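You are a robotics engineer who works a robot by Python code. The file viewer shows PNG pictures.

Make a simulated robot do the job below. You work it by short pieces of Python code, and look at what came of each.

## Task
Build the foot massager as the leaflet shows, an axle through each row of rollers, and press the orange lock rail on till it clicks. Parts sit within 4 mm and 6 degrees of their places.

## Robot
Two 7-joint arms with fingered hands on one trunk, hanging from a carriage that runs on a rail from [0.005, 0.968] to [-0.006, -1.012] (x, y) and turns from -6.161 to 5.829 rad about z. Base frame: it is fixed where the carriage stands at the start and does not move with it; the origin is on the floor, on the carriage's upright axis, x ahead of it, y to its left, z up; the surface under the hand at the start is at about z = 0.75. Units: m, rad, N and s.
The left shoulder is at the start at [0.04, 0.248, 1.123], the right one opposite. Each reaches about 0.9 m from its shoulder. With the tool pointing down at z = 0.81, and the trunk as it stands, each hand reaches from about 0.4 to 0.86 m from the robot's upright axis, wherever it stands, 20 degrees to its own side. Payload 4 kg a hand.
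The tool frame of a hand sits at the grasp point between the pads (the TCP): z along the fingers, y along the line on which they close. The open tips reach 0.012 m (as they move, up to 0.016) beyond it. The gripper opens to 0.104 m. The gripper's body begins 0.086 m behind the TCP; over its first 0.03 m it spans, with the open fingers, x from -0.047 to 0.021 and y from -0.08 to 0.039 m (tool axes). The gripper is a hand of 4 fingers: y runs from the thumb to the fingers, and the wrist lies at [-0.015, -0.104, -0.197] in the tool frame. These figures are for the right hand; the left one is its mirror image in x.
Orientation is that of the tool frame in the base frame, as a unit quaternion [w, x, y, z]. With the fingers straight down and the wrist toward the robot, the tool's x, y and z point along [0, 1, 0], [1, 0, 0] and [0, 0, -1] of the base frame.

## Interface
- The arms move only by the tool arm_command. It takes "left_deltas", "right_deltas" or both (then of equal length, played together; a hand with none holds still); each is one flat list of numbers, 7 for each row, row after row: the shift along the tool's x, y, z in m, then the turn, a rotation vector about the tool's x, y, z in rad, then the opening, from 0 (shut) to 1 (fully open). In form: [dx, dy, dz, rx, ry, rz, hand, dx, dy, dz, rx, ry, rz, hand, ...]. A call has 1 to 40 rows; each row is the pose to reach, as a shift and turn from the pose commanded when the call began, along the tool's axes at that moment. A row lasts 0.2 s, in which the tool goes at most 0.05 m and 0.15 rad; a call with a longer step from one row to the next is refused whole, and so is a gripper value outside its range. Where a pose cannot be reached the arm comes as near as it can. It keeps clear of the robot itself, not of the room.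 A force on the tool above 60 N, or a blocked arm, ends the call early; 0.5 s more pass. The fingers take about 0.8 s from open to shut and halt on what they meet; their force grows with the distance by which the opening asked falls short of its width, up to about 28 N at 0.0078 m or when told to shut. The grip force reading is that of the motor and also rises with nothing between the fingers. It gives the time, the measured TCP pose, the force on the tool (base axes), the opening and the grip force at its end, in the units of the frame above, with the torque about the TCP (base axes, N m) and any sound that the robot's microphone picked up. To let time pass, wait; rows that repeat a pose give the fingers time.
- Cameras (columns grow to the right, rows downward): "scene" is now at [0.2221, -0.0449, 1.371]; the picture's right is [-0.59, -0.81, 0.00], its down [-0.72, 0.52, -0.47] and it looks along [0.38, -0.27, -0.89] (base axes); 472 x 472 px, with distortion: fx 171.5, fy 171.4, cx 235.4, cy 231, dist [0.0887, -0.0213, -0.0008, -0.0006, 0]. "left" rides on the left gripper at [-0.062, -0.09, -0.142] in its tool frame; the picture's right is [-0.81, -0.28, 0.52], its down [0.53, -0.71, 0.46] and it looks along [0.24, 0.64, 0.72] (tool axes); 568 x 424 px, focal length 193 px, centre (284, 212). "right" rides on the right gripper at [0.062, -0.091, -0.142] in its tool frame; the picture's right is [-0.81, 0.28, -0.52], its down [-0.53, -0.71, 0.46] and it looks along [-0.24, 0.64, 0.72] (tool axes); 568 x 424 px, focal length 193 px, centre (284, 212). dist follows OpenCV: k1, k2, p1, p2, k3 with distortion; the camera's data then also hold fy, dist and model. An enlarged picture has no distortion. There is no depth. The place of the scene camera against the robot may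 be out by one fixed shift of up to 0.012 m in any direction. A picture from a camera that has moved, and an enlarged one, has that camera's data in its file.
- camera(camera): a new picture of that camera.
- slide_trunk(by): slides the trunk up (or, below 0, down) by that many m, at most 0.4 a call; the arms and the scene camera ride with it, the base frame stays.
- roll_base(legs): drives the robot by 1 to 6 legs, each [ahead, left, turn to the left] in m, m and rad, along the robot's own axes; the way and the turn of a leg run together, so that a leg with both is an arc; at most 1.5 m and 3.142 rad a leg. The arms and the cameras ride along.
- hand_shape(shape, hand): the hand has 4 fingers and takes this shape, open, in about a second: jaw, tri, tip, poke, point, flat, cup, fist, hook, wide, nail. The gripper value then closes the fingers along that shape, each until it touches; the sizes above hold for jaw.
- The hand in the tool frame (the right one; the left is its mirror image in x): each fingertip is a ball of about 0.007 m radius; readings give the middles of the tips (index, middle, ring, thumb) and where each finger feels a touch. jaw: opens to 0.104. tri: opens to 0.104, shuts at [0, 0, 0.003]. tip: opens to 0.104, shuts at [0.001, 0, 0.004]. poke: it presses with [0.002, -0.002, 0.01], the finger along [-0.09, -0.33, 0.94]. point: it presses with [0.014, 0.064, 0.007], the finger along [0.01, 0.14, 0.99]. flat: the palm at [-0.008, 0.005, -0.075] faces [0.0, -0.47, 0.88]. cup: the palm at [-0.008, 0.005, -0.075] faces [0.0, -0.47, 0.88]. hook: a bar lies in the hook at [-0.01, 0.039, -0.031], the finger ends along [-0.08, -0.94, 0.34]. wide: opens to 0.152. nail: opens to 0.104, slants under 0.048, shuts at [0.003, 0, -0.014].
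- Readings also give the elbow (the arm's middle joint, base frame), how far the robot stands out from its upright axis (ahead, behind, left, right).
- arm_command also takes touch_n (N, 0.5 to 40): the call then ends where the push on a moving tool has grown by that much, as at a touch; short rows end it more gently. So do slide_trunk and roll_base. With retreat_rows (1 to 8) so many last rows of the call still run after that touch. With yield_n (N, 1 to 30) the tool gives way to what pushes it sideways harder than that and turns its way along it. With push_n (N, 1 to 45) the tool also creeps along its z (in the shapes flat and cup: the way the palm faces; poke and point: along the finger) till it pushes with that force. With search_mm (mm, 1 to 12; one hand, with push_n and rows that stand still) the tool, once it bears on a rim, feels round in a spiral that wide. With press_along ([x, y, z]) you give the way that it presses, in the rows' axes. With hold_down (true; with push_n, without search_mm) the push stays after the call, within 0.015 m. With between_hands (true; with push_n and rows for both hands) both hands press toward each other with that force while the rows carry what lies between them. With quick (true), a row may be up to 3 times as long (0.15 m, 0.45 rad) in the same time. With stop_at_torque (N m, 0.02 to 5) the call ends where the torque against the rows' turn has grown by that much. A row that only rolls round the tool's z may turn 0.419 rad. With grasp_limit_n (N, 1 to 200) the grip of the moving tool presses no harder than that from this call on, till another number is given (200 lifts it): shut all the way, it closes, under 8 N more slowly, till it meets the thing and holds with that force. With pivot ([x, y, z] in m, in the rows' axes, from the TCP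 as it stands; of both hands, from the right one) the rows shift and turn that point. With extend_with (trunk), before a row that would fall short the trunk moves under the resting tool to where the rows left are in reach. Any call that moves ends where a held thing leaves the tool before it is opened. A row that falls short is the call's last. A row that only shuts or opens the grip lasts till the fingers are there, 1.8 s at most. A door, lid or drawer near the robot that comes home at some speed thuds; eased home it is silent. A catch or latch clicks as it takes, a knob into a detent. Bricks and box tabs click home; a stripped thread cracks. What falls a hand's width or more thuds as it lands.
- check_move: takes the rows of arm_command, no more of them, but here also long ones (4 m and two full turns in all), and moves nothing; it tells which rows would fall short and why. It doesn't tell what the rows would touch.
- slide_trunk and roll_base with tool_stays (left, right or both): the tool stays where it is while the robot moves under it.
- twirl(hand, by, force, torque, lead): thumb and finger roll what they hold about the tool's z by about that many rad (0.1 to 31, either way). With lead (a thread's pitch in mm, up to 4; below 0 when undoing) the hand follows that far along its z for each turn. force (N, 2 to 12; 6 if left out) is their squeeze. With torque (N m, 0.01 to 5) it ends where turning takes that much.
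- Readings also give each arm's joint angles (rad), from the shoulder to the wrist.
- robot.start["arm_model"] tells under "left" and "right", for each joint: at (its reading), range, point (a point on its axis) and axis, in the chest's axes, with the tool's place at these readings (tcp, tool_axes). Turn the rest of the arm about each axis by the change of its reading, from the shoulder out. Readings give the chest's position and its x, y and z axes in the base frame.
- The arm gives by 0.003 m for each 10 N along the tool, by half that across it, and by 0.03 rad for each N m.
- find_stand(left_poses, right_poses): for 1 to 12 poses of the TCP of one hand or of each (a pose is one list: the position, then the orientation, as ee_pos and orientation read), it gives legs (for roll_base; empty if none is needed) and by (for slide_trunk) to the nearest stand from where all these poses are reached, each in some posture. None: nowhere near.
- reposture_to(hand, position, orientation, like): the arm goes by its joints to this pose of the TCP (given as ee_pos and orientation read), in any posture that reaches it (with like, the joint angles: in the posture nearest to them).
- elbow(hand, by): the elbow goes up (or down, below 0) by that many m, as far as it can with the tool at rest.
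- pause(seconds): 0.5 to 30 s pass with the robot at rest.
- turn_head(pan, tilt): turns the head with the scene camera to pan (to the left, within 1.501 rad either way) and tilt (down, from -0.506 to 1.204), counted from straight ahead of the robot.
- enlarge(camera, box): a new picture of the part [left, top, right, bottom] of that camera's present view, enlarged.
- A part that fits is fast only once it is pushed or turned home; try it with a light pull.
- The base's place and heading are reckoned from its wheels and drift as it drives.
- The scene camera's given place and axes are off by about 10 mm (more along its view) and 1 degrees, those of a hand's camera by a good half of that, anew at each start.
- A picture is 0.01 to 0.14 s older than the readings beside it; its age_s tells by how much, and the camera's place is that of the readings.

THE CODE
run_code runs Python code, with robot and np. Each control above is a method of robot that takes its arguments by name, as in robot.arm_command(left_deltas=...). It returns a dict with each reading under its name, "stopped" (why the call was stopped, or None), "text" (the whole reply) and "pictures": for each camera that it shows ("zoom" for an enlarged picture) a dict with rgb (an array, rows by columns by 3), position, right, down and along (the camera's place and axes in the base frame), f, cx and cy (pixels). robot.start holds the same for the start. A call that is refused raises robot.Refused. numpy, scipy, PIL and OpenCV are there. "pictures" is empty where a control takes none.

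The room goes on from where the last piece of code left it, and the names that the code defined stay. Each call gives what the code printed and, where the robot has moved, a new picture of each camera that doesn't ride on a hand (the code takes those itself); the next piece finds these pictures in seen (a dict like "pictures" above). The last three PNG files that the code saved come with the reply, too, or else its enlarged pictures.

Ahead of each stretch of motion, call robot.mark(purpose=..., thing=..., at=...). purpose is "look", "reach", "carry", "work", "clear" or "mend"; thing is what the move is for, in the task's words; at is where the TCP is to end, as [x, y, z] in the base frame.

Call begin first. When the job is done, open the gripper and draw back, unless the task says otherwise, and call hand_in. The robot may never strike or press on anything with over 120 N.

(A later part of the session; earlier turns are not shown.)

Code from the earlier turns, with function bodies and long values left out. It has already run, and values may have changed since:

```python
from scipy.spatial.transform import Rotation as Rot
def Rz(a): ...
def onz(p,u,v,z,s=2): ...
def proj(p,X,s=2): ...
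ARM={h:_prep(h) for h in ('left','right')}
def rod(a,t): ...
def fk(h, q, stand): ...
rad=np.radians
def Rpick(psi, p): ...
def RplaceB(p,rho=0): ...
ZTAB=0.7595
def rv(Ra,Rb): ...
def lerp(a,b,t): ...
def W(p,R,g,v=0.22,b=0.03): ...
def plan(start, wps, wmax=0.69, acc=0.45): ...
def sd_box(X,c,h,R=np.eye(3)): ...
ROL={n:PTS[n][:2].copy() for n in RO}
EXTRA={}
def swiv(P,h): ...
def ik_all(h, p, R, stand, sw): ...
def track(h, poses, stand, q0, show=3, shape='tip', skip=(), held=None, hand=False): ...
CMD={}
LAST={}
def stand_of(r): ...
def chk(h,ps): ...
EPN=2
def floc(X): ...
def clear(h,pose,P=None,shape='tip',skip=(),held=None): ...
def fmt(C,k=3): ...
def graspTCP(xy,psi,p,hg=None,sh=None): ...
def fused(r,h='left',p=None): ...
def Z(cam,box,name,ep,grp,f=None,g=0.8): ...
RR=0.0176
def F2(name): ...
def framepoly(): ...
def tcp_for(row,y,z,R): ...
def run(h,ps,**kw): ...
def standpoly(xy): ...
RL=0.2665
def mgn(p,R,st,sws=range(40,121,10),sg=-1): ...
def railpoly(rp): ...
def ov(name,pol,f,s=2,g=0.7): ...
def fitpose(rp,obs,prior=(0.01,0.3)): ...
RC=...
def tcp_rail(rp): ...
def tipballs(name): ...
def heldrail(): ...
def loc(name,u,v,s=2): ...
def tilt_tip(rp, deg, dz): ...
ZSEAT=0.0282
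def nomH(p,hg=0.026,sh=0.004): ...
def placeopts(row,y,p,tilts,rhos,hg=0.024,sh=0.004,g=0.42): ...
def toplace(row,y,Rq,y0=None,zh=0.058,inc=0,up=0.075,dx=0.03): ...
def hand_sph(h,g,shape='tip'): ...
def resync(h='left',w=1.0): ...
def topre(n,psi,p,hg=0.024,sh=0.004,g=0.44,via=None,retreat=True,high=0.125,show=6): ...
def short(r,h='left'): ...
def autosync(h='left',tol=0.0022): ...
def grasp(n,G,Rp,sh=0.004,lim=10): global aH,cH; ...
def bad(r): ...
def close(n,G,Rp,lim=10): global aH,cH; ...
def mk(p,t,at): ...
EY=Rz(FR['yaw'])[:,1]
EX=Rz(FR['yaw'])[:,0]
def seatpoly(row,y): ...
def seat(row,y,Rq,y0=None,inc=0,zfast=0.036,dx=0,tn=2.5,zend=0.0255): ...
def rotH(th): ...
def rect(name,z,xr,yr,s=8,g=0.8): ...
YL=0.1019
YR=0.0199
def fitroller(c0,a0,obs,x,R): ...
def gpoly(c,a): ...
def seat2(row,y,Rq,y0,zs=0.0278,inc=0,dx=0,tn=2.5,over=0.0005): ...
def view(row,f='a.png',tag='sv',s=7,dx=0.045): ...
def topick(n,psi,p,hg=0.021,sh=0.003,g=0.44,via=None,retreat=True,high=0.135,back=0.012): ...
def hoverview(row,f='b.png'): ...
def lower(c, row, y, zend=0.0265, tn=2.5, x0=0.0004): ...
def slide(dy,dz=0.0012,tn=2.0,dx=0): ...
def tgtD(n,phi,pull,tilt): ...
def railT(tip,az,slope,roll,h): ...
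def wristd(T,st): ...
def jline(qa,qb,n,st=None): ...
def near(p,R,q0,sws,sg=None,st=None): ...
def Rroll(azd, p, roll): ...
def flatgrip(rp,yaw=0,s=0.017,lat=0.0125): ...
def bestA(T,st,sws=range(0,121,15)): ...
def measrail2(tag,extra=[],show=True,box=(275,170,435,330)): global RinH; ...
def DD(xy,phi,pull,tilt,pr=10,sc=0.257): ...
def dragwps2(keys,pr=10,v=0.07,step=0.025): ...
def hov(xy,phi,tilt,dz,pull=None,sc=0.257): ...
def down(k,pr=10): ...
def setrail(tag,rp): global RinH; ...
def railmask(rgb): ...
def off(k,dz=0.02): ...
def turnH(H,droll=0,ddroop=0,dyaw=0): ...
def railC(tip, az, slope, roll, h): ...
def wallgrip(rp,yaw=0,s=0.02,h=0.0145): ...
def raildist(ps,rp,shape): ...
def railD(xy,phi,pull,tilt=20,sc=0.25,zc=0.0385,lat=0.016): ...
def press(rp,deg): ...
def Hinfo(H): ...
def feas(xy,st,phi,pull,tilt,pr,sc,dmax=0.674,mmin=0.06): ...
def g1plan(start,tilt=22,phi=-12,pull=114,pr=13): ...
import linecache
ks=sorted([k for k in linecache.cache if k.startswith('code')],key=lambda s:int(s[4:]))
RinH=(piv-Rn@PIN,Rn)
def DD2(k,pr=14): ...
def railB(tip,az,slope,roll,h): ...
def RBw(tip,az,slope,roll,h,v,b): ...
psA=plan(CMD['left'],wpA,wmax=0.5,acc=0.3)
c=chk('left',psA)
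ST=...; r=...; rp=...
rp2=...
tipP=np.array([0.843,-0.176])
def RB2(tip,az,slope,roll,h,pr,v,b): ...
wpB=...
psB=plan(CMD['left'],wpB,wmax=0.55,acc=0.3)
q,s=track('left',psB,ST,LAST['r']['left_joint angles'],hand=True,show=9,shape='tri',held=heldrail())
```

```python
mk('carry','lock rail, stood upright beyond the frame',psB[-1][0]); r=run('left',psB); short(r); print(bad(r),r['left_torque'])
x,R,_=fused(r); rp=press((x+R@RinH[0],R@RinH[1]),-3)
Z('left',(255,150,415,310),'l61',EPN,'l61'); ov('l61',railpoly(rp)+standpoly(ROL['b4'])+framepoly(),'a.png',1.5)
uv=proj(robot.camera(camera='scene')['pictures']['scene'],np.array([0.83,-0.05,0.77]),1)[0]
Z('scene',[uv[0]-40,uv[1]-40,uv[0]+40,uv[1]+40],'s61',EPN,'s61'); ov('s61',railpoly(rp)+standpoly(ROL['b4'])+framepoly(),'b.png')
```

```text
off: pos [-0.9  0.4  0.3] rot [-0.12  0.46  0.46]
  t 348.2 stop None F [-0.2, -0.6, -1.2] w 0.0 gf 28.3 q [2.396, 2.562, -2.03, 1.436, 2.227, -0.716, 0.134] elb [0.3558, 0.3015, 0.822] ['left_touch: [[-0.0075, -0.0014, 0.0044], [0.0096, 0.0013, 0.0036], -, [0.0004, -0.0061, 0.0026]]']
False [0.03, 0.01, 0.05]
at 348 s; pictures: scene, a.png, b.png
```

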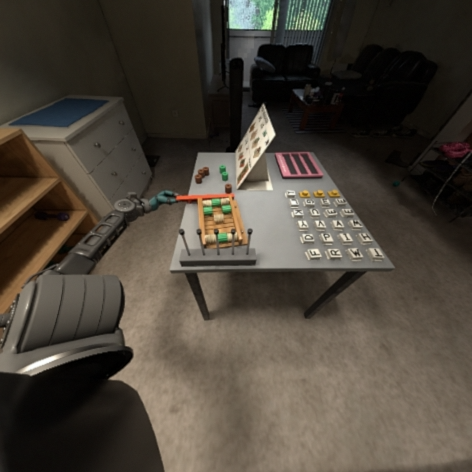

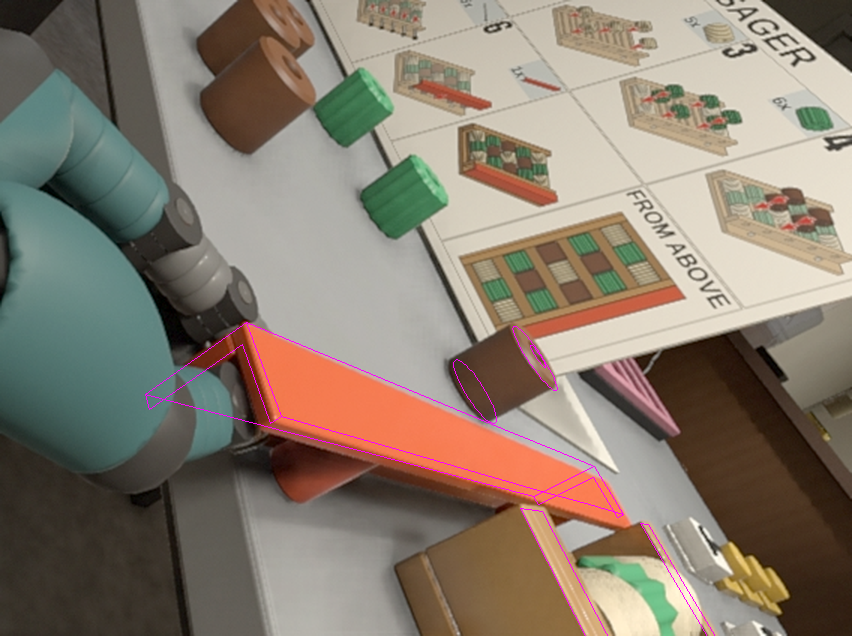

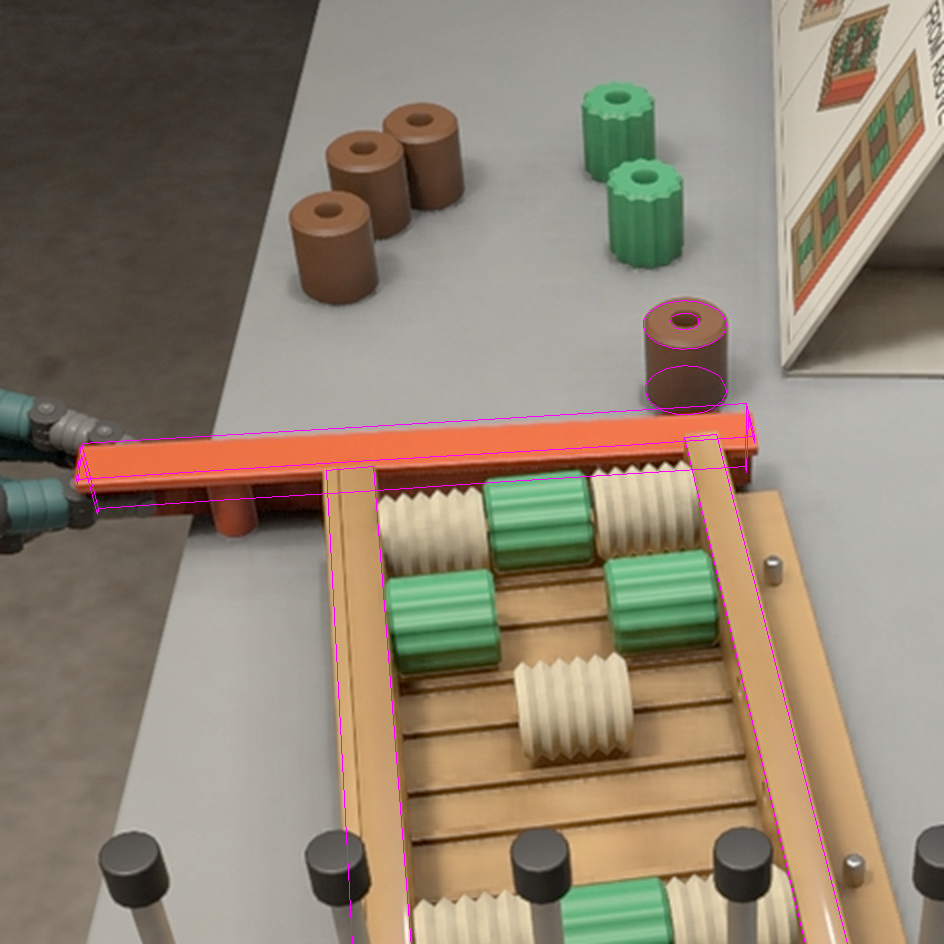

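```python
rp2=fitpose(rp,[('l61',(0,0,0.0325),247,324,1.5),('l61',(RL,0,0.0325),598,472,1.5),('l61',(RL,-0.023,0.0325),629,523,1.5),('l61',(0,-0.023,0.0325),277,426,1.5),('s61',(RL,0,0.0325),750,412,2),('s61',(RL,-0.023,0.0325),758,450,2),('s61',(0,0,0.0325),84,448,2),('s61',(0,-0.023,0.0325),77,488,2)],(0.004,0.1))
print(np.round(rp2[0]-[0,0,ZTAB],4),np.round(np.degrees(Rot.from_matrix(rp2[1]).as_euler('ZYX')),1),np.round(rp2[0]+rp2[1]@[RL,0,0]-[0,0,ZTAB],4),floc(rp2[0]+rp2[1]@[RL-0.015,-0.023,0.03]))
P0=CMD['left']; a=rp2[1][:,0]*[1,1,0]
psO=[(P0[0],P0[1],0.1),(P0[0],P0[1],0.22)]+plan((P0[0],P0[1],0.22),[W(P0[0]-0.012*a,P0[1],0.3,0.06,0.004),W(P0[0]-0.042*a+[0,0,0.002],P0[1],0.36,0.1,0.012),W(P0[0]-0.055*a+[0.005,0,0.05],lerp(P0,(P0[0],Rpick(-35,38),0),0.3)[1],0.44,0.15)])
print(chk('left',psO)); print(raildist(psO,rp2,'tri'))
```

```text
fit [ 0.5  0.5 -1.7] [ 2.5 -0.2 -0.6] res [-0.2  1.2  0.5  1.6 -1.5  0.6 -0.2  0.  -0.1 -0.8 -0.5 -1.9 -0.3 -0.1
  0.6 -1.2]
[0.8145 0.0889 0.0007] [-84.1   0.7   1. ] [ 0.8418 -0.1762 -0.0024] [ 0.1394 -0.0151  0.0273]
every row is in reach
left fingertips at the last pose, as now bent (base frame): [[0.821, 0.125, 0.821], [0.819, 0.13, 0.806], [0.788, 0.195, 0.813], [0.807, 0.125, 0.815]]
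[0, 1, 6, 12, 21, 25, 34, 40]
at 348 s; pictures: scene
```

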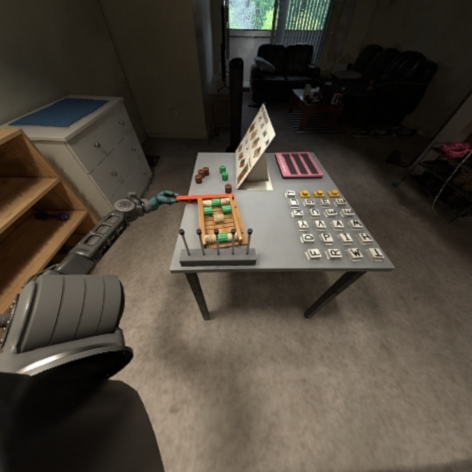

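```python
mk('clear','lock rail',psO[-1][0]); r=run('left',psO); short(r); print(bad(r))
r=robot.hand_shape(shape='tip',hand='left'); LAST['r']=r; CMD['left']=(CMD['left'][0],CMD['left'][1],1.0); short(r)
Z('scene',[uv[0]-40,uv[1]-40,uv[0]+40,uv[1]+40],'s62',EPN,'s62'); ov('s62',railpoly(rp2)+sum([standpoly(c) for c in ROL.values()],[])+framepoly(),'b.png')
```

```text
off: pos [-1.4 -0.6  0.6] rot [0.22 0.29 0.76]
  t 351.2 stop None F [-0.7, 0.1, 0.4] w 0.0451 gf 0.0 q [1.799, 2.532, -1.934, 1.724, 2.337, -0.239, 0.408] elb [0.3311, 0.3785, 0.95] []
False
  t 352.1 stop None F [0.2, -0.6, 0.8] w 0.0948 gf 0.2 q [1.799, 2.532, -1.934, 1.724, 2.337, -0.239, 0.408] elb [0.3311, 0.3785, 0.95] []
at 352 s; pictures: scene, b.png
```

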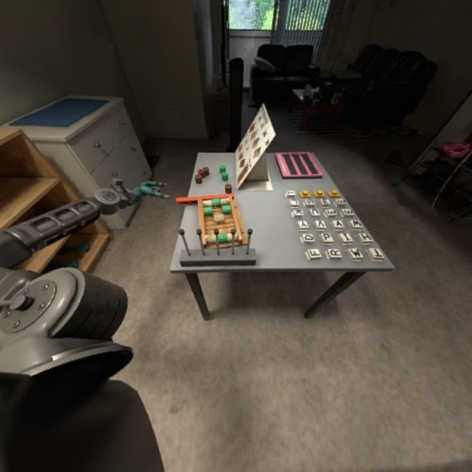

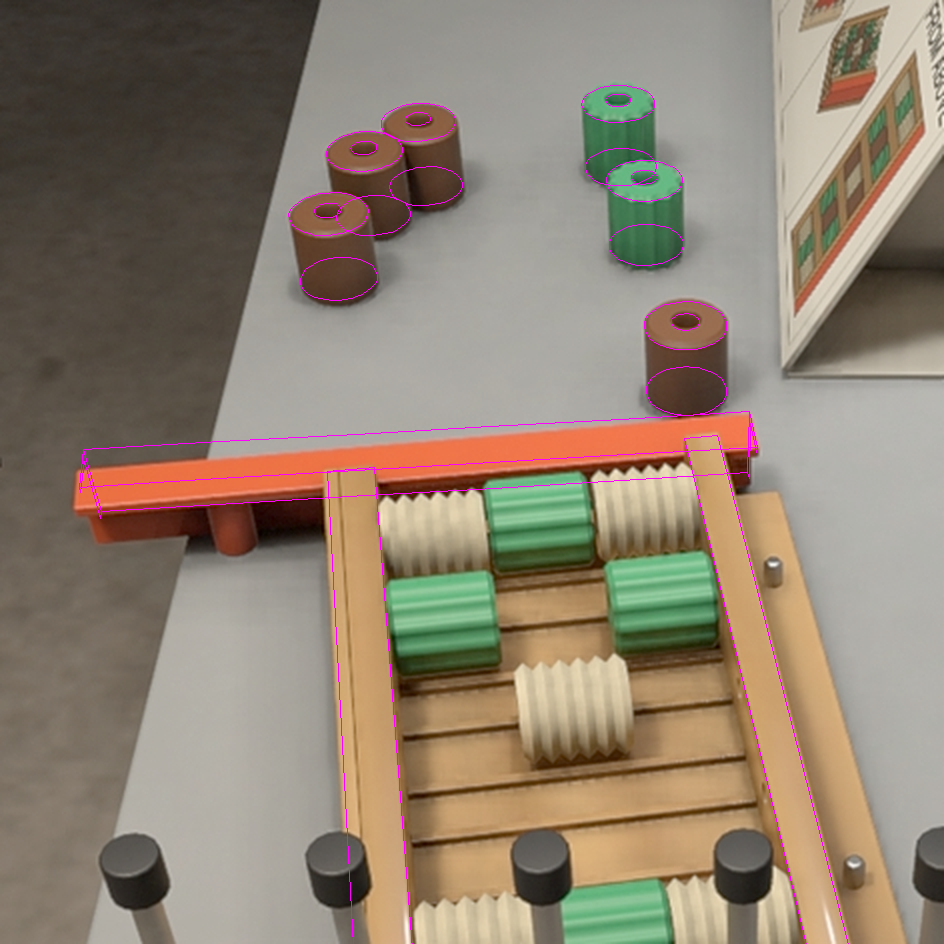

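```python
A=[onz(F2('s62'),u,v,ZTAB+0.0322,2) for u,v in ((82,471),(75,510),(750,412),(758,450))]; print(np.round(A,4))
az=np.arctan2(*((A[2]+A[3]-A[0]-A[1])[[1,0]])); print(np.degrees(az)); Rr=Rz(az); mid=np.mean(A,0); RAIL=(np.r_[mid[:2],ZTAB]-Rr@[RL/2,-0.0115,0],Rr); print(RAIL[0],floc(RAIL[0]+Rr@[0.1,-0.023,0]),floc(RAIL[0]+Rr@[0.25,-0.023,0]))
EXTRA['rail']=lambda X: sd_box(X,RAIL[0]+RAIL[1]@[RL/2,-0.0115,0.016],np.array([RL/2,0.0115,0.0163]),RAIL[1])
for psi in (-21,-29,-37,-45):
    for p in (36,40):
        G,R=graspTCP(ROL['g2'],psi,p,0.021,0.003); m_=mgn(G,R,ST,range(50,101,10))
        print(psi,p,'mg %.2f sw %d'%m_[:2],fmt(clear('left',(G,R,0.44),fk('left',m_[2],ST)[2] if m_[2] is not None else None,skip=['g2']),5))
placeopts(2,YR,38,(24,28,32),(4,8,12),hg=0.021,sh=0.003)
placeopts(2,YL,38,(28,32,36),(4,8),hg=0.021,sh=0.003)
# earlier cells for 4R
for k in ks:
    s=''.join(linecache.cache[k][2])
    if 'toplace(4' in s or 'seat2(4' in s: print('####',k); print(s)
```

```text
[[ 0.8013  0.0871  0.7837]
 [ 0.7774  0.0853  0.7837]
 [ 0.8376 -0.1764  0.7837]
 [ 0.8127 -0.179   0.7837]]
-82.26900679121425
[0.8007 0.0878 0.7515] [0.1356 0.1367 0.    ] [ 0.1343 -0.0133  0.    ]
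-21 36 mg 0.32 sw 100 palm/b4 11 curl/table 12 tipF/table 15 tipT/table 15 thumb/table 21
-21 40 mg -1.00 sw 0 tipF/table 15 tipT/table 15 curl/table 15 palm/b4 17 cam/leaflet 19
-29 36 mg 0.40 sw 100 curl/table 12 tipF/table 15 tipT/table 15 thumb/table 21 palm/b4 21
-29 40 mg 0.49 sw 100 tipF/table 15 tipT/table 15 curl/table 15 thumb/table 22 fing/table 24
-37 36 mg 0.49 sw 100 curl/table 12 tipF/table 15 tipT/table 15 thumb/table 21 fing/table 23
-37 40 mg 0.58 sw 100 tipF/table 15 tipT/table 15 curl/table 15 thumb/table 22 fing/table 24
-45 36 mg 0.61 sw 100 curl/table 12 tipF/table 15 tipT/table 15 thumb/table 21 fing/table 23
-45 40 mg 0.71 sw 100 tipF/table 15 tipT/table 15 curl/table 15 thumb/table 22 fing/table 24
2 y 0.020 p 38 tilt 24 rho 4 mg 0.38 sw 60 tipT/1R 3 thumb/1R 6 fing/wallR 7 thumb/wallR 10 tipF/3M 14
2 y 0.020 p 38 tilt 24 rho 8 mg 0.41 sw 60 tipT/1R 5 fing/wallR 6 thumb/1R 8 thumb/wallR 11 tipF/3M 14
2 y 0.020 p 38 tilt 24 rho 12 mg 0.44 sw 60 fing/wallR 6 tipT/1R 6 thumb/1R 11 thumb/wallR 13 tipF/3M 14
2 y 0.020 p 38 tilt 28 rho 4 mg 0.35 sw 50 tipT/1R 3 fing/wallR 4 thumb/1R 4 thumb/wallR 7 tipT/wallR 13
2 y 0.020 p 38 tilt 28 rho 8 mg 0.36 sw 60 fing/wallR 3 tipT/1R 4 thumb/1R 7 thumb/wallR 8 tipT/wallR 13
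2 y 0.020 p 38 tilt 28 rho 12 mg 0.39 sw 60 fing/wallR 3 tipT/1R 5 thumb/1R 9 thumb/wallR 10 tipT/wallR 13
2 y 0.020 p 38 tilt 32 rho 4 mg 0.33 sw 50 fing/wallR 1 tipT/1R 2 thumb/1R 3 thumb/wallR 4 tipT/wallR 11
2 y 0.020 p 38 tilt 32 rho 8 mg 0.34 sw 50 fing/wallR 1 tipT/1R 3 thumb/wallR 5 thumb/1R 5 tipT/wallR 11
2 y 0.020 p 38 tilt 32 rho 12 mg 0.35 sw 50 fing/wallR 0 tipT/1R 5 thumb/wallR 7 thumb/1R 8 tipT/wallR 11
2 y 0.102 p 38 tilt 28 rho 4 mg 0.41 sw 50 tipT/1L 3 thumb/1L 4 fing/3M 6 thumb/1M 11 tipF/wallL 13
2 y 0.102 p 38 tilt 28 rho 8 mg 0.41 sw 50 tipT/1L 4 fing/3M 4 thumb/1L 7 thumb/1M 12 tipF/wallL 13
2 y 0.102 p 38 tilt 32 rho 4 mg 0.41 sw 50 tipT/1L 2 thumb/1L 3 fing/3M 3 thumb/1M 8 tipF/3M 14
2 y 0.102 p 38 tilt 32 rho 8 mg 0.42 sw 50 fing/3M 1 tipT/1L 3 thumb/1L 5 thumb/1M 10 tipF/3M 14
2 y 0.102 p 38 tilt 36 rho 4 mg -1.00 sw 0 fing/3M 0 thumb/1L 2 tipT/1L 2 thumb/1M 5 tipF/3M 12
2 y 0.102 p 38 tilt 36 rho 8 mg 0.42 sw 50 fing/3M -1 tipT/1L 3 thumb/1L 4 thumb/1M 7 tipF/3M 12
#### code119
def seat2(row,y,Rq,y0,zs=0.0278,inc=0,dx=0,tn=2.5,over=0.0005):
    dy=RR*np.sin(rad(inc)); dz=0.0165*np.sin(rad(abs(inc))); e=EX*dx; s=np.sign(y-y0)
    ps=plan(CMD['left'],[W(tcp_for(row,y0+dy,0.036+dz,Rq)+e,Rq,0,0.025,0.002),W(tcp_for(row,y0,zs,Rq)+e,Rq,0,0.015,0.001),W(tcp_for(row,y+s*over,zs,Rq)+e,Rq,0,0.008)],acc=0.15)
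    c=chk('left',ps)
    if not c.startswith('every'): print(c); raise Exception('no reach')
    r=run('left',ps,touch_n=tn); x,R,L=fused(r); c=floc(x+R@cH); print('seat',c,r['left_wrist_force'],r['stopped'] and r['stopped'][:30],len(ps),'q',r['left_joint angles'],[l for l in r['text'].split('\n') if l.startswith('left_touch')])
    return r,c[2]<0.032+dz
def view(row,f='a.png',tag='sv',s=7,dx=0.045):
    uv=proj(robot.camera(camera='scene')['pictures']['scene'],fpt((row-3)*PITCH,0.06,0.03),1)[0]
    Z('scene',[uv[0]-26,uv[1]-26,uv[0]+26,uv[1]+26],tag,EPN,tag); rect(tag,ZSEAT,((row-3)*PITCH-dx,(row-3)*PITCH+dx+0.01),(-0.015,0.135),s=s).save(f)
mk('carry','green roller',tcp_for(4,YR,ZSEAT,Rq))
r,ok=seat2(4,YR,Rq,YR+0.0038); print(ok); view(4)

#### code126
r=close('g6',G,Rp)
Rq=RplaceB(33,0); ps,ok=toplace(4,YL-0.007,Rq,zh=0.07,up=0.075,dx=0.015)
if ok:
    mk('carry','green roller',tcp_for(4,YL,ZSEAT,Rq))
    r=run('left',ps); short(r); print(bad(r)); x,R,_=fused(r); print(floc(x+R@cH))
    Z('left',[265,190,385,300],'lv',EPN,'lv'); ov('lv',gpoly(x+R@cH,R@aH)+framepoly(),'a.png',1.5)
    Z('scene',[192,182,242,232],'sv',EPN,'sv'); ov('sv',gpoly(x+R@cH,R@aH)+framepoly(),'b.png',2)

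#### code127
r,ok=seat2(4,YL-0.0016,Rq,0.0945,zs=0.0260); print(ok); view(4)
at 352 s; pictures: none, as the robot has not moved
```

```python
autosync()
G,Rp=graspTCP(ROL['g2'],-35,38,0.021,0.003); P0=CMD['left']
via=[W(np.array([0.875,0.035,0.86]),lerp(P0,(G,Rp,0),0.6)[1],0.5,0.22,0.05)]
G,Rp,ps,ok=topick('g2',-35,38,via=via,retreat=False)
if ok:
    mk('reach','green roller',G); r=run('left',ps); short(r); print(bad(r))
    Z('left',[265,190,385,300],'lg',EPN,'lg'); ov('lg',standpoly(ROL['g2'])+tipballs('lg'),'a.png',1.2)
```

```text
12 left hand would fall short: row 6, 7, 8, 9, 10, 11, 12 (row 6: joint 2, 5 at its end (1 is at the shoulder); short by 0.039 m and 0.07 rad; another posture of the arm reaches the last pose; with extend_with the robot looks for a place from which the rows are in reach)
(array([ 0.7592,  1.2926, -0.8764,  1.0671,  0.3684, -0.983 ,  2.5736]), 'n=12 bad [1, 7] marg [0.9 0.1 0.5 0.6 0.7 1.  0.3] sw 78..104 | thumb/b4 27@11 tipT/leaflet 30@11 palm/b4 31@11 flange/b4 31@11 tipF/g1 32@11 thumb/leaflet 33@11 flange/rail 37@11')
at 354 s; pictures: scene
```

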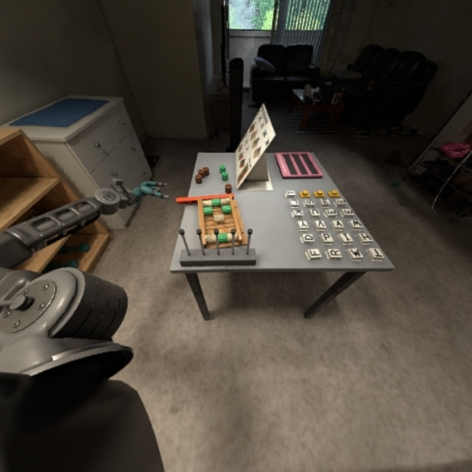

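```python
q0=np.array(LAST['r']['left_joint angles']); pre=G-0.022*Rp[:,2]+[0,0,0.028]; hi_=pre+[-0.02,0.02,0.03]
for sw in (60,75,90):
    for q1 in ik_all('left',hi_,Rp,ST,rad(sw)):
        if q1[5]<0 and q1[1]>0.8:
            print(sw,np.round(q1,2))
            for t in (0.2,0.4,0.6,0.8):
                p_,R_,P_=fk('left',q0*(1-t)+q1*t,ST); print('   ',np.round(p_,3),np.round(R_[:,2],2),np.round(R_[:,1],2))
```

```text
60 [-0.38  1.84 -0.09  1.38  0.72 -0.95  2.85]
Traceback (most recent call last):
  File "code210", line 7, in <module>
    p_,R_,P_=fk('left',q0*(1-t)+q1*t,ST); print('   ',np.round(p_,3),np.round(R_[:,2],2),np.round(R_[:,1],2))
    ^^^^^^^^
ValueError: too many values to unpack (expected 3)
at 354 s; pictures: none, as the robot has not moved
```

```python
for sw in (60,75,90):
    for q1 in ik_all('left',hi_,Rp,ST,rad(sw)):
        if q1[5]<0 and q1[1]>0.8:
            print(sw,np.round(q1,2))
            for t in (0,0.2,0.4,0.6,0.8,1):
                F=fk('left',q0*(1-t)+q1*t,ST); p_,R_=F[0],F[1]; print('   ',np.round(p_,3),np.round(R_[:,2],2),np.round(R_[:,1],2))
```

```text
60 [-0.38  1.84 -0.09  1.38  0.72 -0.95  2.85]
    [0.815 0.129 0.817] [ 0.28 -0.91 -0.32] [ 0.94  0.33 -0.1 ]
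    [0.856 0.135 0.911] [ 0.25 -0.79 -0.56] [ 0.94  0.34 -0.07]
    [0.895 0.07  0.961] [ 0.25 -0.64 -0.72] [ 0.91  0.41 -0.04]
    [ 0.926 -0.019  0.955] [ 0.32 -0.54 -0.78] [ 0.85  0.52 -0.  ]
    [ 0.949 -0.087  0.907] [ 0.46 -0.49 -0.74] [0.75 0.66 0.02]
    [ 0.969 -0.099  0.846] [ 0.65 -0.45 -0.62] [ 0.57  0.82 -0.  ]
75 [-0.4   1.66  0.13  1.38  0.59 -1.04  2.7 ]
    [0.815 0.129 0.817] [ 0.28 -0.91 -0.32] [ 0.94  0.33 -0.1 ]
    [0.859 0.111 0.924] [ 0.22 -0.78 -0.58] [ 0.96  0.28 -0.02]
    [0.893 0.021 0.97 ] [ 0.21 -0.63 -0.75] [0.95 0.3  0.01]
    [ 0.916 -0.078  0.954] [ 0.27 -0.54 -0.79] [0.92 0.4  0.03]
    [ 0.938 -0.132  0.902] [ 0.41 -0.52 -0.75] [0.81 0.59 0.03]
    [ 0.969 -0.099  0.846] [ 0.65 -0.45 -0.62] [0.57 0.82 0.  ]
90 [ 0.07  1.49 -0.15  1.38  0.46 -1.12  2.54]
    [0.815 0.129 0.817] [ 0.28 -0.91 -0.32] [ 0.94  0.33 -0.1 ]
    [0.856 0.089 0.907] [ 0.18 -0.8  -0.57] [ 0.97  0.23 -0.03]
    [0.889 0.005 0.944] [ 0.16 -0.66 -0.74] [ 0.97  0.24 -0.  ]
    [ 0.915 -0.081  0.937] [ 0.24 -0.57 -0.79] [0.93 0.36 0.03]
    [ 0.941 -0.129  0.9  ] [ 0.4  -0.54 -0.74] [0.82 0.57 0.04]
    [ 0.969 -0.099  0.846] [ 0.65 -0.45 -0.62] [0.57 0.82 0.  ]
at 354 s; pictures: none, as the robot has not moved
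```

```python
via=[W(np.array([0.87,0.05,0.865]),Rpick(-72,42),0.55,0.22,0.04),W(np.array([0.95,-0.07,0.85]),Rpick(-54,42),0.44,0.22,0.03)]
G,Rp,ps,ok=topick('g2',-38,38,via=via,retreat=False)
if ok:
    mk('reach','green roller',G); r=run('left',ps); short(r); print(bad(r))
    Z('left',[265,190,385,300],'lg',EPN,'lg'); ov('lg',standpoly(ROL['g2'])+tipballs('lg'),'a.png',1.2)
```

```text
12 left hand would fall short: row 8, 9, 10, 11, 12 (row 8: joint 2, 5 at its end (1 is at the shoulder); short by 0.024 m and 0.087 rad; another posture of the arm reaches the last pose; with extend_with the robot looks for a place from which the rows are in reach)
(array([ 1.5578,  1.3494, -1.9781,  1.0827,  0.5729, -0.8429,  2.755 ]), 'n=12 bad [] marg [1.2 0.1 0.5 0.8 0.5 1.1 0.2] sw 69..86 | thumb/b4 28@11 tipF/g1 31@11 tipT/leaflet 31@11 flange/b4 34@11 thumb/leaflet 34@11 palm/b4 34@11 fing/g1 38@11')
at 356 s; pictures: scene
```

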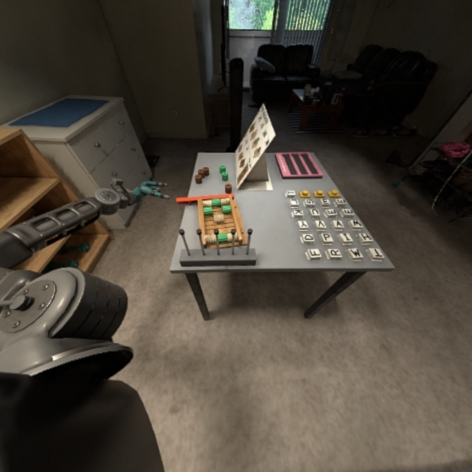

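```python
G,Rp=graspTCP(ROL['g2'],-38,38,0.021,0.003); pre=G-0.022*Rp[:,2]+[0,0,0.028]; hi_=pre+[-0.015,0.012,0.022]
cands=[(sw,q1) for sw in (60,75,90) for q1 in ik_all('left',hi_,Rp,ST,rad(sw)) if q1[5]<0]
for sw,q1 in cands: print(sw,np.round(q1,2))
def jpath(q0,q1,ts=(0.2,0.4,0.6,0.8),g=0.46,low=0.0):
    out=[]
    for t in ts:
        F=fk('left',q0*(1-t)+q1*t,ST); out.append(W(F[0]-[0,0,low*np.sin(np.pi*t)],F[1],g,0.23,0.03))
    return out
qq=[q1 for sw,q1 in cands if sw==75 and q1[2]<-1]
print(qq)
for w in jpath(q0,qq[0]): print(np.round(w['p'],3),np.round(w['R'][:,2],2),np.round(w['R'][:,1],2))
```

```text
60 [-0.44  1.82 -0.04  1.35  0.7  -0.88  2.83]
75 [-0.56  1.65  0.28  1.35  0.59 -0.98  2.67]
90 [ 0.15  1.47 -0.23  1.35  0.46 -1.05  2.51]
[]
Traceback (most recent call last):
  File "code213", line 11, in <module>
    for w in jpath(q0,qq[0]): print(np.round(w['p'],3),np.round(w['R'][:,2],2),np.round(w['R'][:,1],2))
                      ~~^^^
IndexError: list index out of range
at 356 s; pictures: none, as the robot has not moved
```

```python
def trypath(via,G,Rp,g=0.44):
    pre=G-0.022*Rp[:,2]+[0,0,0.028]
    ps=plan(CMD['left'],via+[W(pre,Rp,g,0.2,0.02),W(G-0.008*Rp[:,2]+[0,0,0.006],Rp,g,0.09,0.008),W(G,Rp,g,0.05)]); c=chk('left',ps); return ps,c
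opts={'a':[W(np.array([0.85,0.09,0.89]),Rpick(-76,45),0.55,0.22,0.04),W(np.array([0.93,-0.06,0.88]),Rpick(-62,52),0.44,0.22,0.03)],
 'b':[W(np.array([0.85,0.06,0.87]),Rpick(-80,50),0.55,0.22,0.04),W(np.array([0.94,-0.08,0.86]),Rpick(-62,50),0.44,0.22,0.03)],
 'c':[W(np.array([0.86,0.08,0.90]),Rpick(-70,55),0.55,0.22,0.04),W(np.array([0.94,-0.07,0.87]),Rpick(-50,52),0.44,0.22,0.03)],
 'd':[W(np.array([0.88,0.04,0.86]),Rpick(-85,40),0.55,0.22,0.04),W(np.array([0.96,-0.09,0.84]),Rpick(-65,42),0.44,0.22,0.03)]}
res={}
for k,v in opts.items():
    ps,c=trypath(v,G,Rp); res[k]=ps; print(k,len(ps),c.split('\n')[0][:150]); print('   ',track('left',ps,ST,q0,hand=True,show=4,skip=['g2','table']))
```

```text
a 15 left hand would fall short: row 10, 11, 12, 13, 14, 15 (row 10: joint 2, 5 at its end (1 is at the shoulder); short by 0.013 m and 0.07 rad; another p
    (array([ 0.5006,  1.235 , -0.4777,  1.0832,  0.2845, -0.9583,  2.4361]), 'n=15 bad [] marg [1.  0.1 0.7 0.8 0.4 1.  0.5] sw 50..101 | thumb/b4 28@14 tipF/g1 31@14 tipT/leaflet 31@14 flange/b4 34@14')
b 15 left hand would fall short: row 10, 11, 12, 13, 14, 15 (row 10: joint 2, 5 at its end (1 is at the shoulder); short by 0.004 m and 0.035 rad; another 
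    (array([-1.0854,  1.9527,  0.345 ,  1.0832,  0.7659, -0.7196,  2.9752]), 'n=15 bad [] marg [0.1 0.1 0.7 0.8 0.4 1.2 0. ] sw 41..86 | thumb/b4 28@14 tipF/g1 31@14 tipT/leaflet 31@14 flange/b4 34@14')
c 15 left hand would fall short: row 9, 10, 11, 12, 13, 14, 15 (row 9: joint 2, 5 at its end (1 is at the shoulder); short by 0.021 m and 0.052 rad; anothe
    (array([ 0.488 ,  1.2266, -0.4512,  1.0832,  0.2751, -0.9607,  2.4259]), 'n=15 bad [] marg [1.2 0.1 0.7 0.7 0.5 1.  0.5] sw 55..102 | thumb/b4 28@14 tipF/g1 31@14 tipT/leaflet 31@14 flange/b4 34@14')
d 14 every row is in reach
    (array([ 0.6196,  1.2895, -0.6945,  1.0832,  0.3493, -0.9394,  2.5069]), 'n=14 bad [] marg [1.2 0.1 0.7 0.8 0.6 1.  0.5] sw 69..94 | thumb/b4 28@13 tipF/g1 31@13 tipT/leaflet 31@13 flange/b4 34@13')
at 360 s; pictures: scene
```

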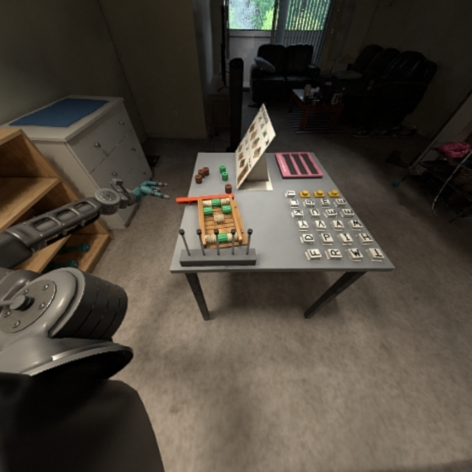

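```python
cH=nomH(38,0.021,0.003); Rq=RplaceB(26,8); H=tcp_for(2,YR+0.005,0.066,Rq); Pg=(G,Rp,0.44)
psP=plan(Pg,[W(G+[-0.012,0,0.075],Rp,0,0.15,0.035),W(H+[0.03,0,0.05],Rq,0,0.23,0.045),W(H,Rq,0,0.11),W(tcp_for(2,YR,ZSEAT,Rq),Rq,0,0.11)])
print(len(psP)); print(chk('left',res['d']+psP).split('\n')[0])
# probe which wrist branch the checker ends in: roll about the hand axis until joint 7 ends
F=fk('left',np.array([0.6196,1.2895,-0.6945,1.0832,0.3493,-0.9394,2.5069]),ST); ax=F[3][6]; w=F[2][6]
for s in (1,-1):
    pr=[(w+rod(ax,s*a)@(G-w),rod(ax,s*a)@Rp,0.44) for a in np.arange(0.14,3.6,0.14)]
    print(s,chk('left',res['d']+pr).split('\n')[0][:260])
```

```text
19
every row is in reach
1 left hand would fall short: row 37, 38, 39 (row 37: joint 1, 7 at its end (1 is at the shoulder); short by 0.003 m and 2.601 rad; another posture of the arm reaches the last pose; with extend_with the robot looks for a place from which the rows are in reach)
-1 every row is in reach
at 362 s; pictures: scene
```

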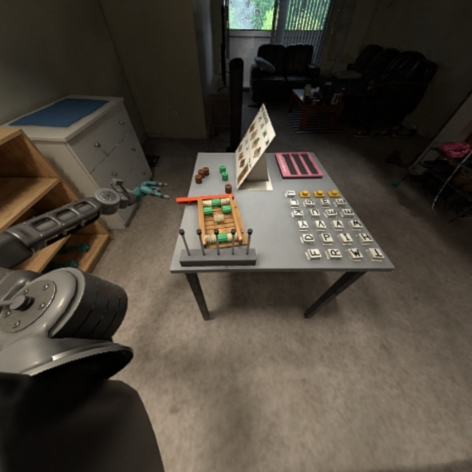

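```python
G,Rp=graspTCP(ROL['g2'],-36,38,0.021,0.003); pre=G-0.022*Rp[:,2]+[0,0,0.028]; hi_=pre+[-0.02,0.016,0.028]
from scipy.optimize import least_squares
def ikn(p,R,qs,st=None,h='left',w=0.02):
    st=st or ST; qs=np.array(qs,float); l_,h_=ARM[h]['rng'].T
    def res(q):
        F=fk(h,q,st); return np.r_[(F[0]-p)*10,rv(F[1],R)*3,w*(q-qs)]
    return least_squares(res,np.clip(qs,l_+1e-3,h_-1e-3),bounds=(l_,h_)).x
q1=ikn(hi_,Rp,[1.2,1.5,-1.5,1.35,0.55,-1.0,2.6]); print(np.round(q1,2),np.degrees(swiv(fk('left',q1,ST)[2],'left')))
for t in np.linspace(0,1,9):
    F=fk('left',q0*(1-t)+q1*t,ST); print(np.round(F[0],3),np.round(F[2][3],2),fmt(clear('left',(F[0],F[1],1.0),F[2]),3))
```

```text
[ 1.27  1.55 -1.44  1.38  0.52 -1.07  2.61] 82.85963147278474
[0.815 0.129 0.817] [0.33 0.38 0.95] tipT/rail 42 thumb/rail 52
[0.828 0.095 0.824] [0.36 0.37 0.97] tipT/rail 43 thumb/rail 47
[0.843 0.066 0.823] [0.4  0.35 0.99] tipT/rail 45 thumb/rail 50 curl/rail 51
[0.861 0.04  0.819] [0.43 0.33 1.01] tipT/rail 43 tipF/table 43 tipT/wallL 49
[0.883 0.016 0.815] [0.46 0.31 1.02] tipF/b3 30 fing/b3 37 tipF/table 39
[ 0.907 -0.008  0.814] [0.49 0.28 1.03] tipF/b3 5 fing/b3 17 tipF/table 41
[ 0.932 -0.035  0.819] [0.52 0.25 1.03] tipF/b3 11 fing/b3 22 tipF/b2 35
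[ 0.954 -0.066  0.829] [0.54 0.21 1.02] tipF/b3 32 tipF/b2 36 fing/b3 38
[ 0.97  -0.103  0.844] [0.55 0.17 1.01] tipT/leaflet 51 tipT/b4 52 thumb/b4 54
at 362 s; pictures: none, as the robot has not moved
```

```python
def probe7(ps,qexp):
    F=fk('left',np.array(qexp),ST); ax=F[3][6]; w=F[2][6]; p_,R_,g_=ps[-1]
    pr=[(w+rod(ax,a)@(p_-w),rod(ax,a)@R_,g_) for a in np.arange(0.2,2.5,0.2)]
    return chk('left',ps+pr).split('\n')[0][:130]
for t in (0.25,0.5,0.75):
    F=fk('left',q0*(1-t)+q1*t,ST); print(np.round(F[1][:,2],2),np.round(F[1][:,1],2))
via=jpath(q0,q1,(0.2,0.4,0.6,0.8),0.5,-0.028)
ps,c=trypath(via,G,Rp); print(len(ps),c.split('\n')[0][:150]); print(track('left',ps,ST,q0,hand=True,show=4,skip=['g2','table']))
print(probe7(ps,ikn(G,Rp,q1)))
```

```text
[ 0.1  -0.85 -0.51] [ 0.94  0.24 -0.22]
[ 0.11 -0.72 -0.69] [ 0.88  0.39 -0.27]
[ 0.32 -0.56 -0.76] [ 0.76  0.63 -0.15]
13 every row is in reach
(array([-1.1098,  1.9649,  0.3697,  1.0733,  0.7866, -0.755 ,  2.9802]), 'n=13 bad [] marg [0.  0.1 0.7 0.8 0.4 1.1 0. ] sw 46..86 | thumb/b4 27@12 tipT/leaflet 31@12 tipF/g1 32@12 palm/b4 32@12')
left hand would fall short: row 25 (row 25: joint 7 at its end (1 is at the shoulder); short by 0.005 m and 0.157 rad; another pos
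at 364 s; pictures: scene
```

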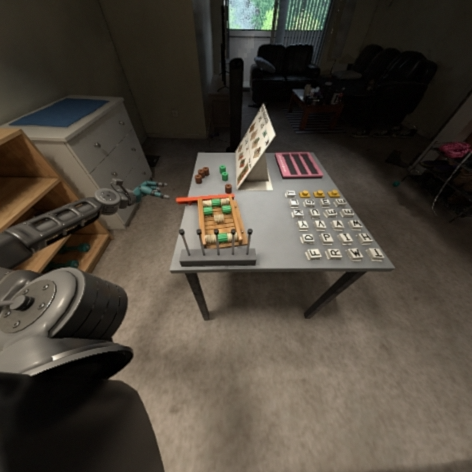

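```python
ps=plan(CMD['left'],via+[W(hi_,Rp,0.44,0.2)]); c=chk('left',ps); assert c.startswith('every'),c
mk('reach','green roller',G); r=run('left',ps); short(r); q=r['left_joint angles']
if not bad(r) and q[5]<0 and q[6]>1.8 and r['left_elbow'][2]>0.95:
    ps,c=trypath([],G,Rp); assert c.startswith('every'),c
    r=run('left',ps); short(r); print(bad(r))
    Z('left',[265,190,385,300],'lg',EPN,'lg'); ov('lg',standpoly(ROL['g2'])+tipballs('lg'),'a.png',1.2)
```

```text
off: pos [-0.2  0.7 -2.7] rot [0.38 0.63 0.59]
  t 369.0 stop None F [0.1, 0.7, 0.3] w 0.0451 gf 0.0 q [0.503, 1.531, -0.642, 1.374, 0.508, -1.098, 2.585] elb [0.5517, 0.1768, 1.0063] []
  off: pos [ 2.1  2.7 -1.7] rot [0.28 0.5  0.43]
  t 370.6 stop None F [-0.2, 0.7, 0.0] w 0.045 gf 0.0 q [0.609, 1.248, -0.628, 1.059, 0.312, -0.991, 2.487] elb [0.555, 0.1168, 0.9319] []
False
at 371 s; pictures: scene, a.png
```

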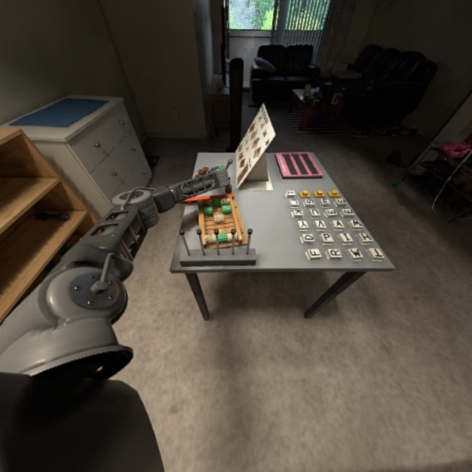

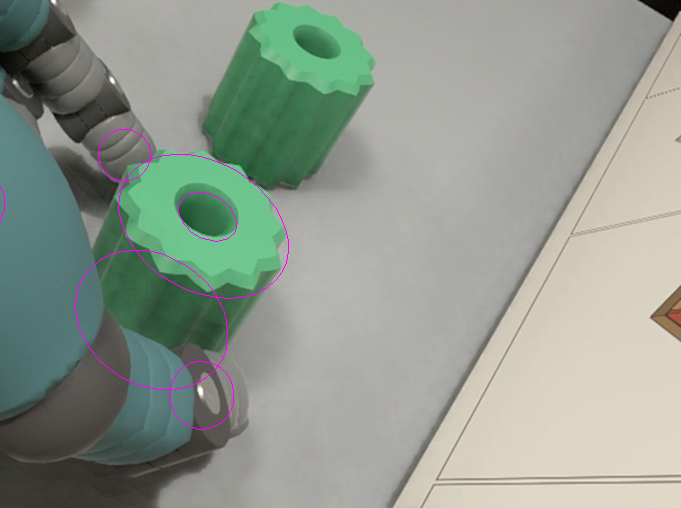

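```python
r=close('g2',G,Rp); autosync()
Rq=RplaceB(26,8); ps,ok=toplace(2,YR+0.005,Rq,zh=0.068,up=0.075,dx=0.03)
if ok:
    mk('carry','green roller',tcp_for(2,YR,ZSEAT,Rq))
    r=run('left',ps); short(r); print(bad(r)); c=hoverview(2)
```

```text
off: pos [ 2.   3.1 -1.8] rot [0.43 0.45 0.62]
  t 372.1 stop None F [0.5, 0.5, 0.6] w 0.0296 gf 10.1 q [0.609, 1.248, -0.628, 1.059, 0.312, -0.993, 2.487] elb [0.552, 0.1137, 0.9342] ['left_touch: [[0.0008, 0.0159, 0.0039], -, -, [0.0003, -0.0177, 0.0026]]']
cH [-0.0009 -0.0015  0.0065] sh 0.0028103046100128176
  resync [ 1.9  3.1 -1.4]
17 every row is in reach
(array([ 1.9789,  1.3476, -2.0163,  1.9115,  1.1911, -1.9833,  1.555 ]), 'n=17 bad [] marg [0.7 1.  0.4 0.6 1.7 0.  0.5] sw 84..106 | held/wallR 15@16 held/1R 26@16 held/1M 29@16 held/3M 29@16 tipF/wallR 31@16 held/g1 33@0 tipT/wallR 33@16')
  off: pos [ 1.1 -3.8 -0.3] rot [0.   0.05 0.65]
  t 376.5 stop None F [-0.3, 0.2, -1.3] w 0.0311 gf 10.3 q [2.051, 1.325, -2.091, 1.892, 1.22, -1.976, 1.562] elb [0.5613, 0.1086, 1.0463] ['left_touch: [[-0.0009, 0.016, 0.0035], -, -, [0.0002, -0.0199, 0.0035]]']
False
model [-0.0515  0.0209  0.0677]
at 377 s; pictures: scene, b.png, a.png
```

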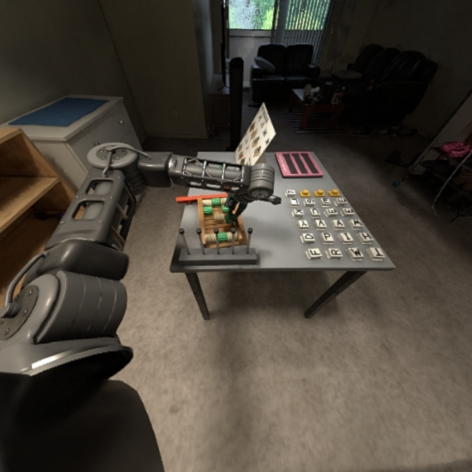

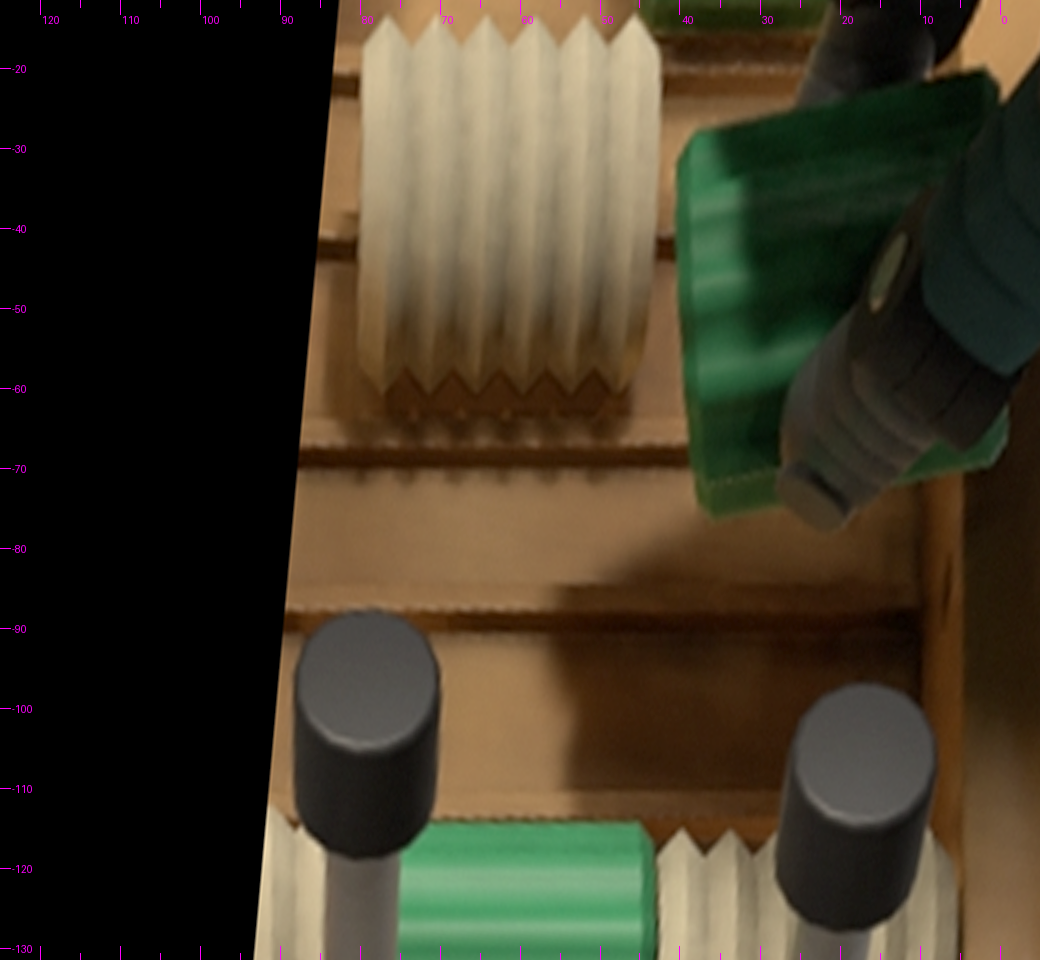

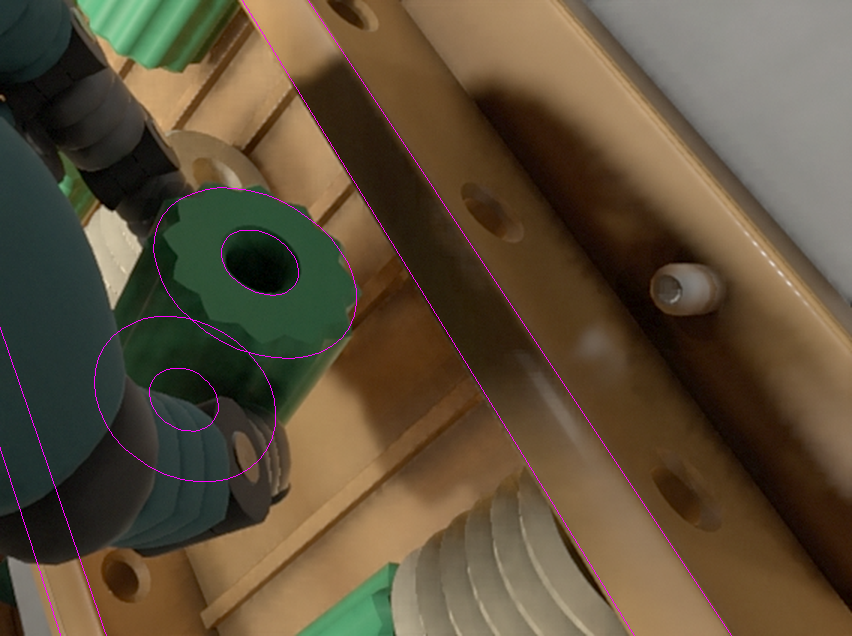

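```python
resync()
def seat3(row,y,Rq,y0,zs=0.0278,inc=0,dx=0,tn=2.5,over=0.0005):
    dy=RR*np.sin(rad(inc)); dz=0.0165*np.sin(rad(abs(inc))); e=EX*dx; s=np.sign(y-y0)
    ps=plan(CMD['left'],[W(tcp_for(row,y0+dy,0.061,Rq)+e,Rq,0,0.025,0.002),W(tcp_for(row,y0+dy,0.033+dz,Rq)+e,Rq,0,0.025,0.002),W(tcp_for(row,y0,zs,Rq)+e,Rq,0,0.015,0.001),W(tcp_for(row,y+s*over,zs,Rq)+e,Rq,0,0.008)],acc=0.15)
    c=chk('left',ps)
    if not c.startswith('every'): print(c); raise Exception('no reach')
    r=run('left',ps,touch_n=tn); x,R,L=fused(r); c=floc(x+R@cH); print('seat',c,r['left_wrist_force'],r['stopped'] and r['stopped'][:30],len(ps),'q',r['left_joint angles'],[l for l in r['text'].split('\n') if l.startswith('left_touch')])
    return r,c[2]<0.032+dz
r,ok=seat3(2,YR,Rq,YR+0.0035,zs=0.0272,inc=12,dx=-0.0005); print(ok); view(2)
x,R,_=fused(r); Z('left',[265,190,385,300],'lv',EPN,'lv'); ov('lv',gpoly(x+R@cH,EY)+framepoly(),'b.png',1.5)
```

```text
off: pos [-1.8  0.3  0.3] rot [0.09 0.16 0.59]
seat [-0.0542  0.02    0.0275] [-0.4, 1.5, 1.3] None 13 q [1.965, 1.312, -2.107, 1.89, 1.197, -1.899, 1.613] ['left_touch: [[-0.0006, 0.0165, 0.0039], -, -, [0.0002, -0.018, 0.0032]]']
True
at 379 s; pictures: scene, a.png, b.png
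```

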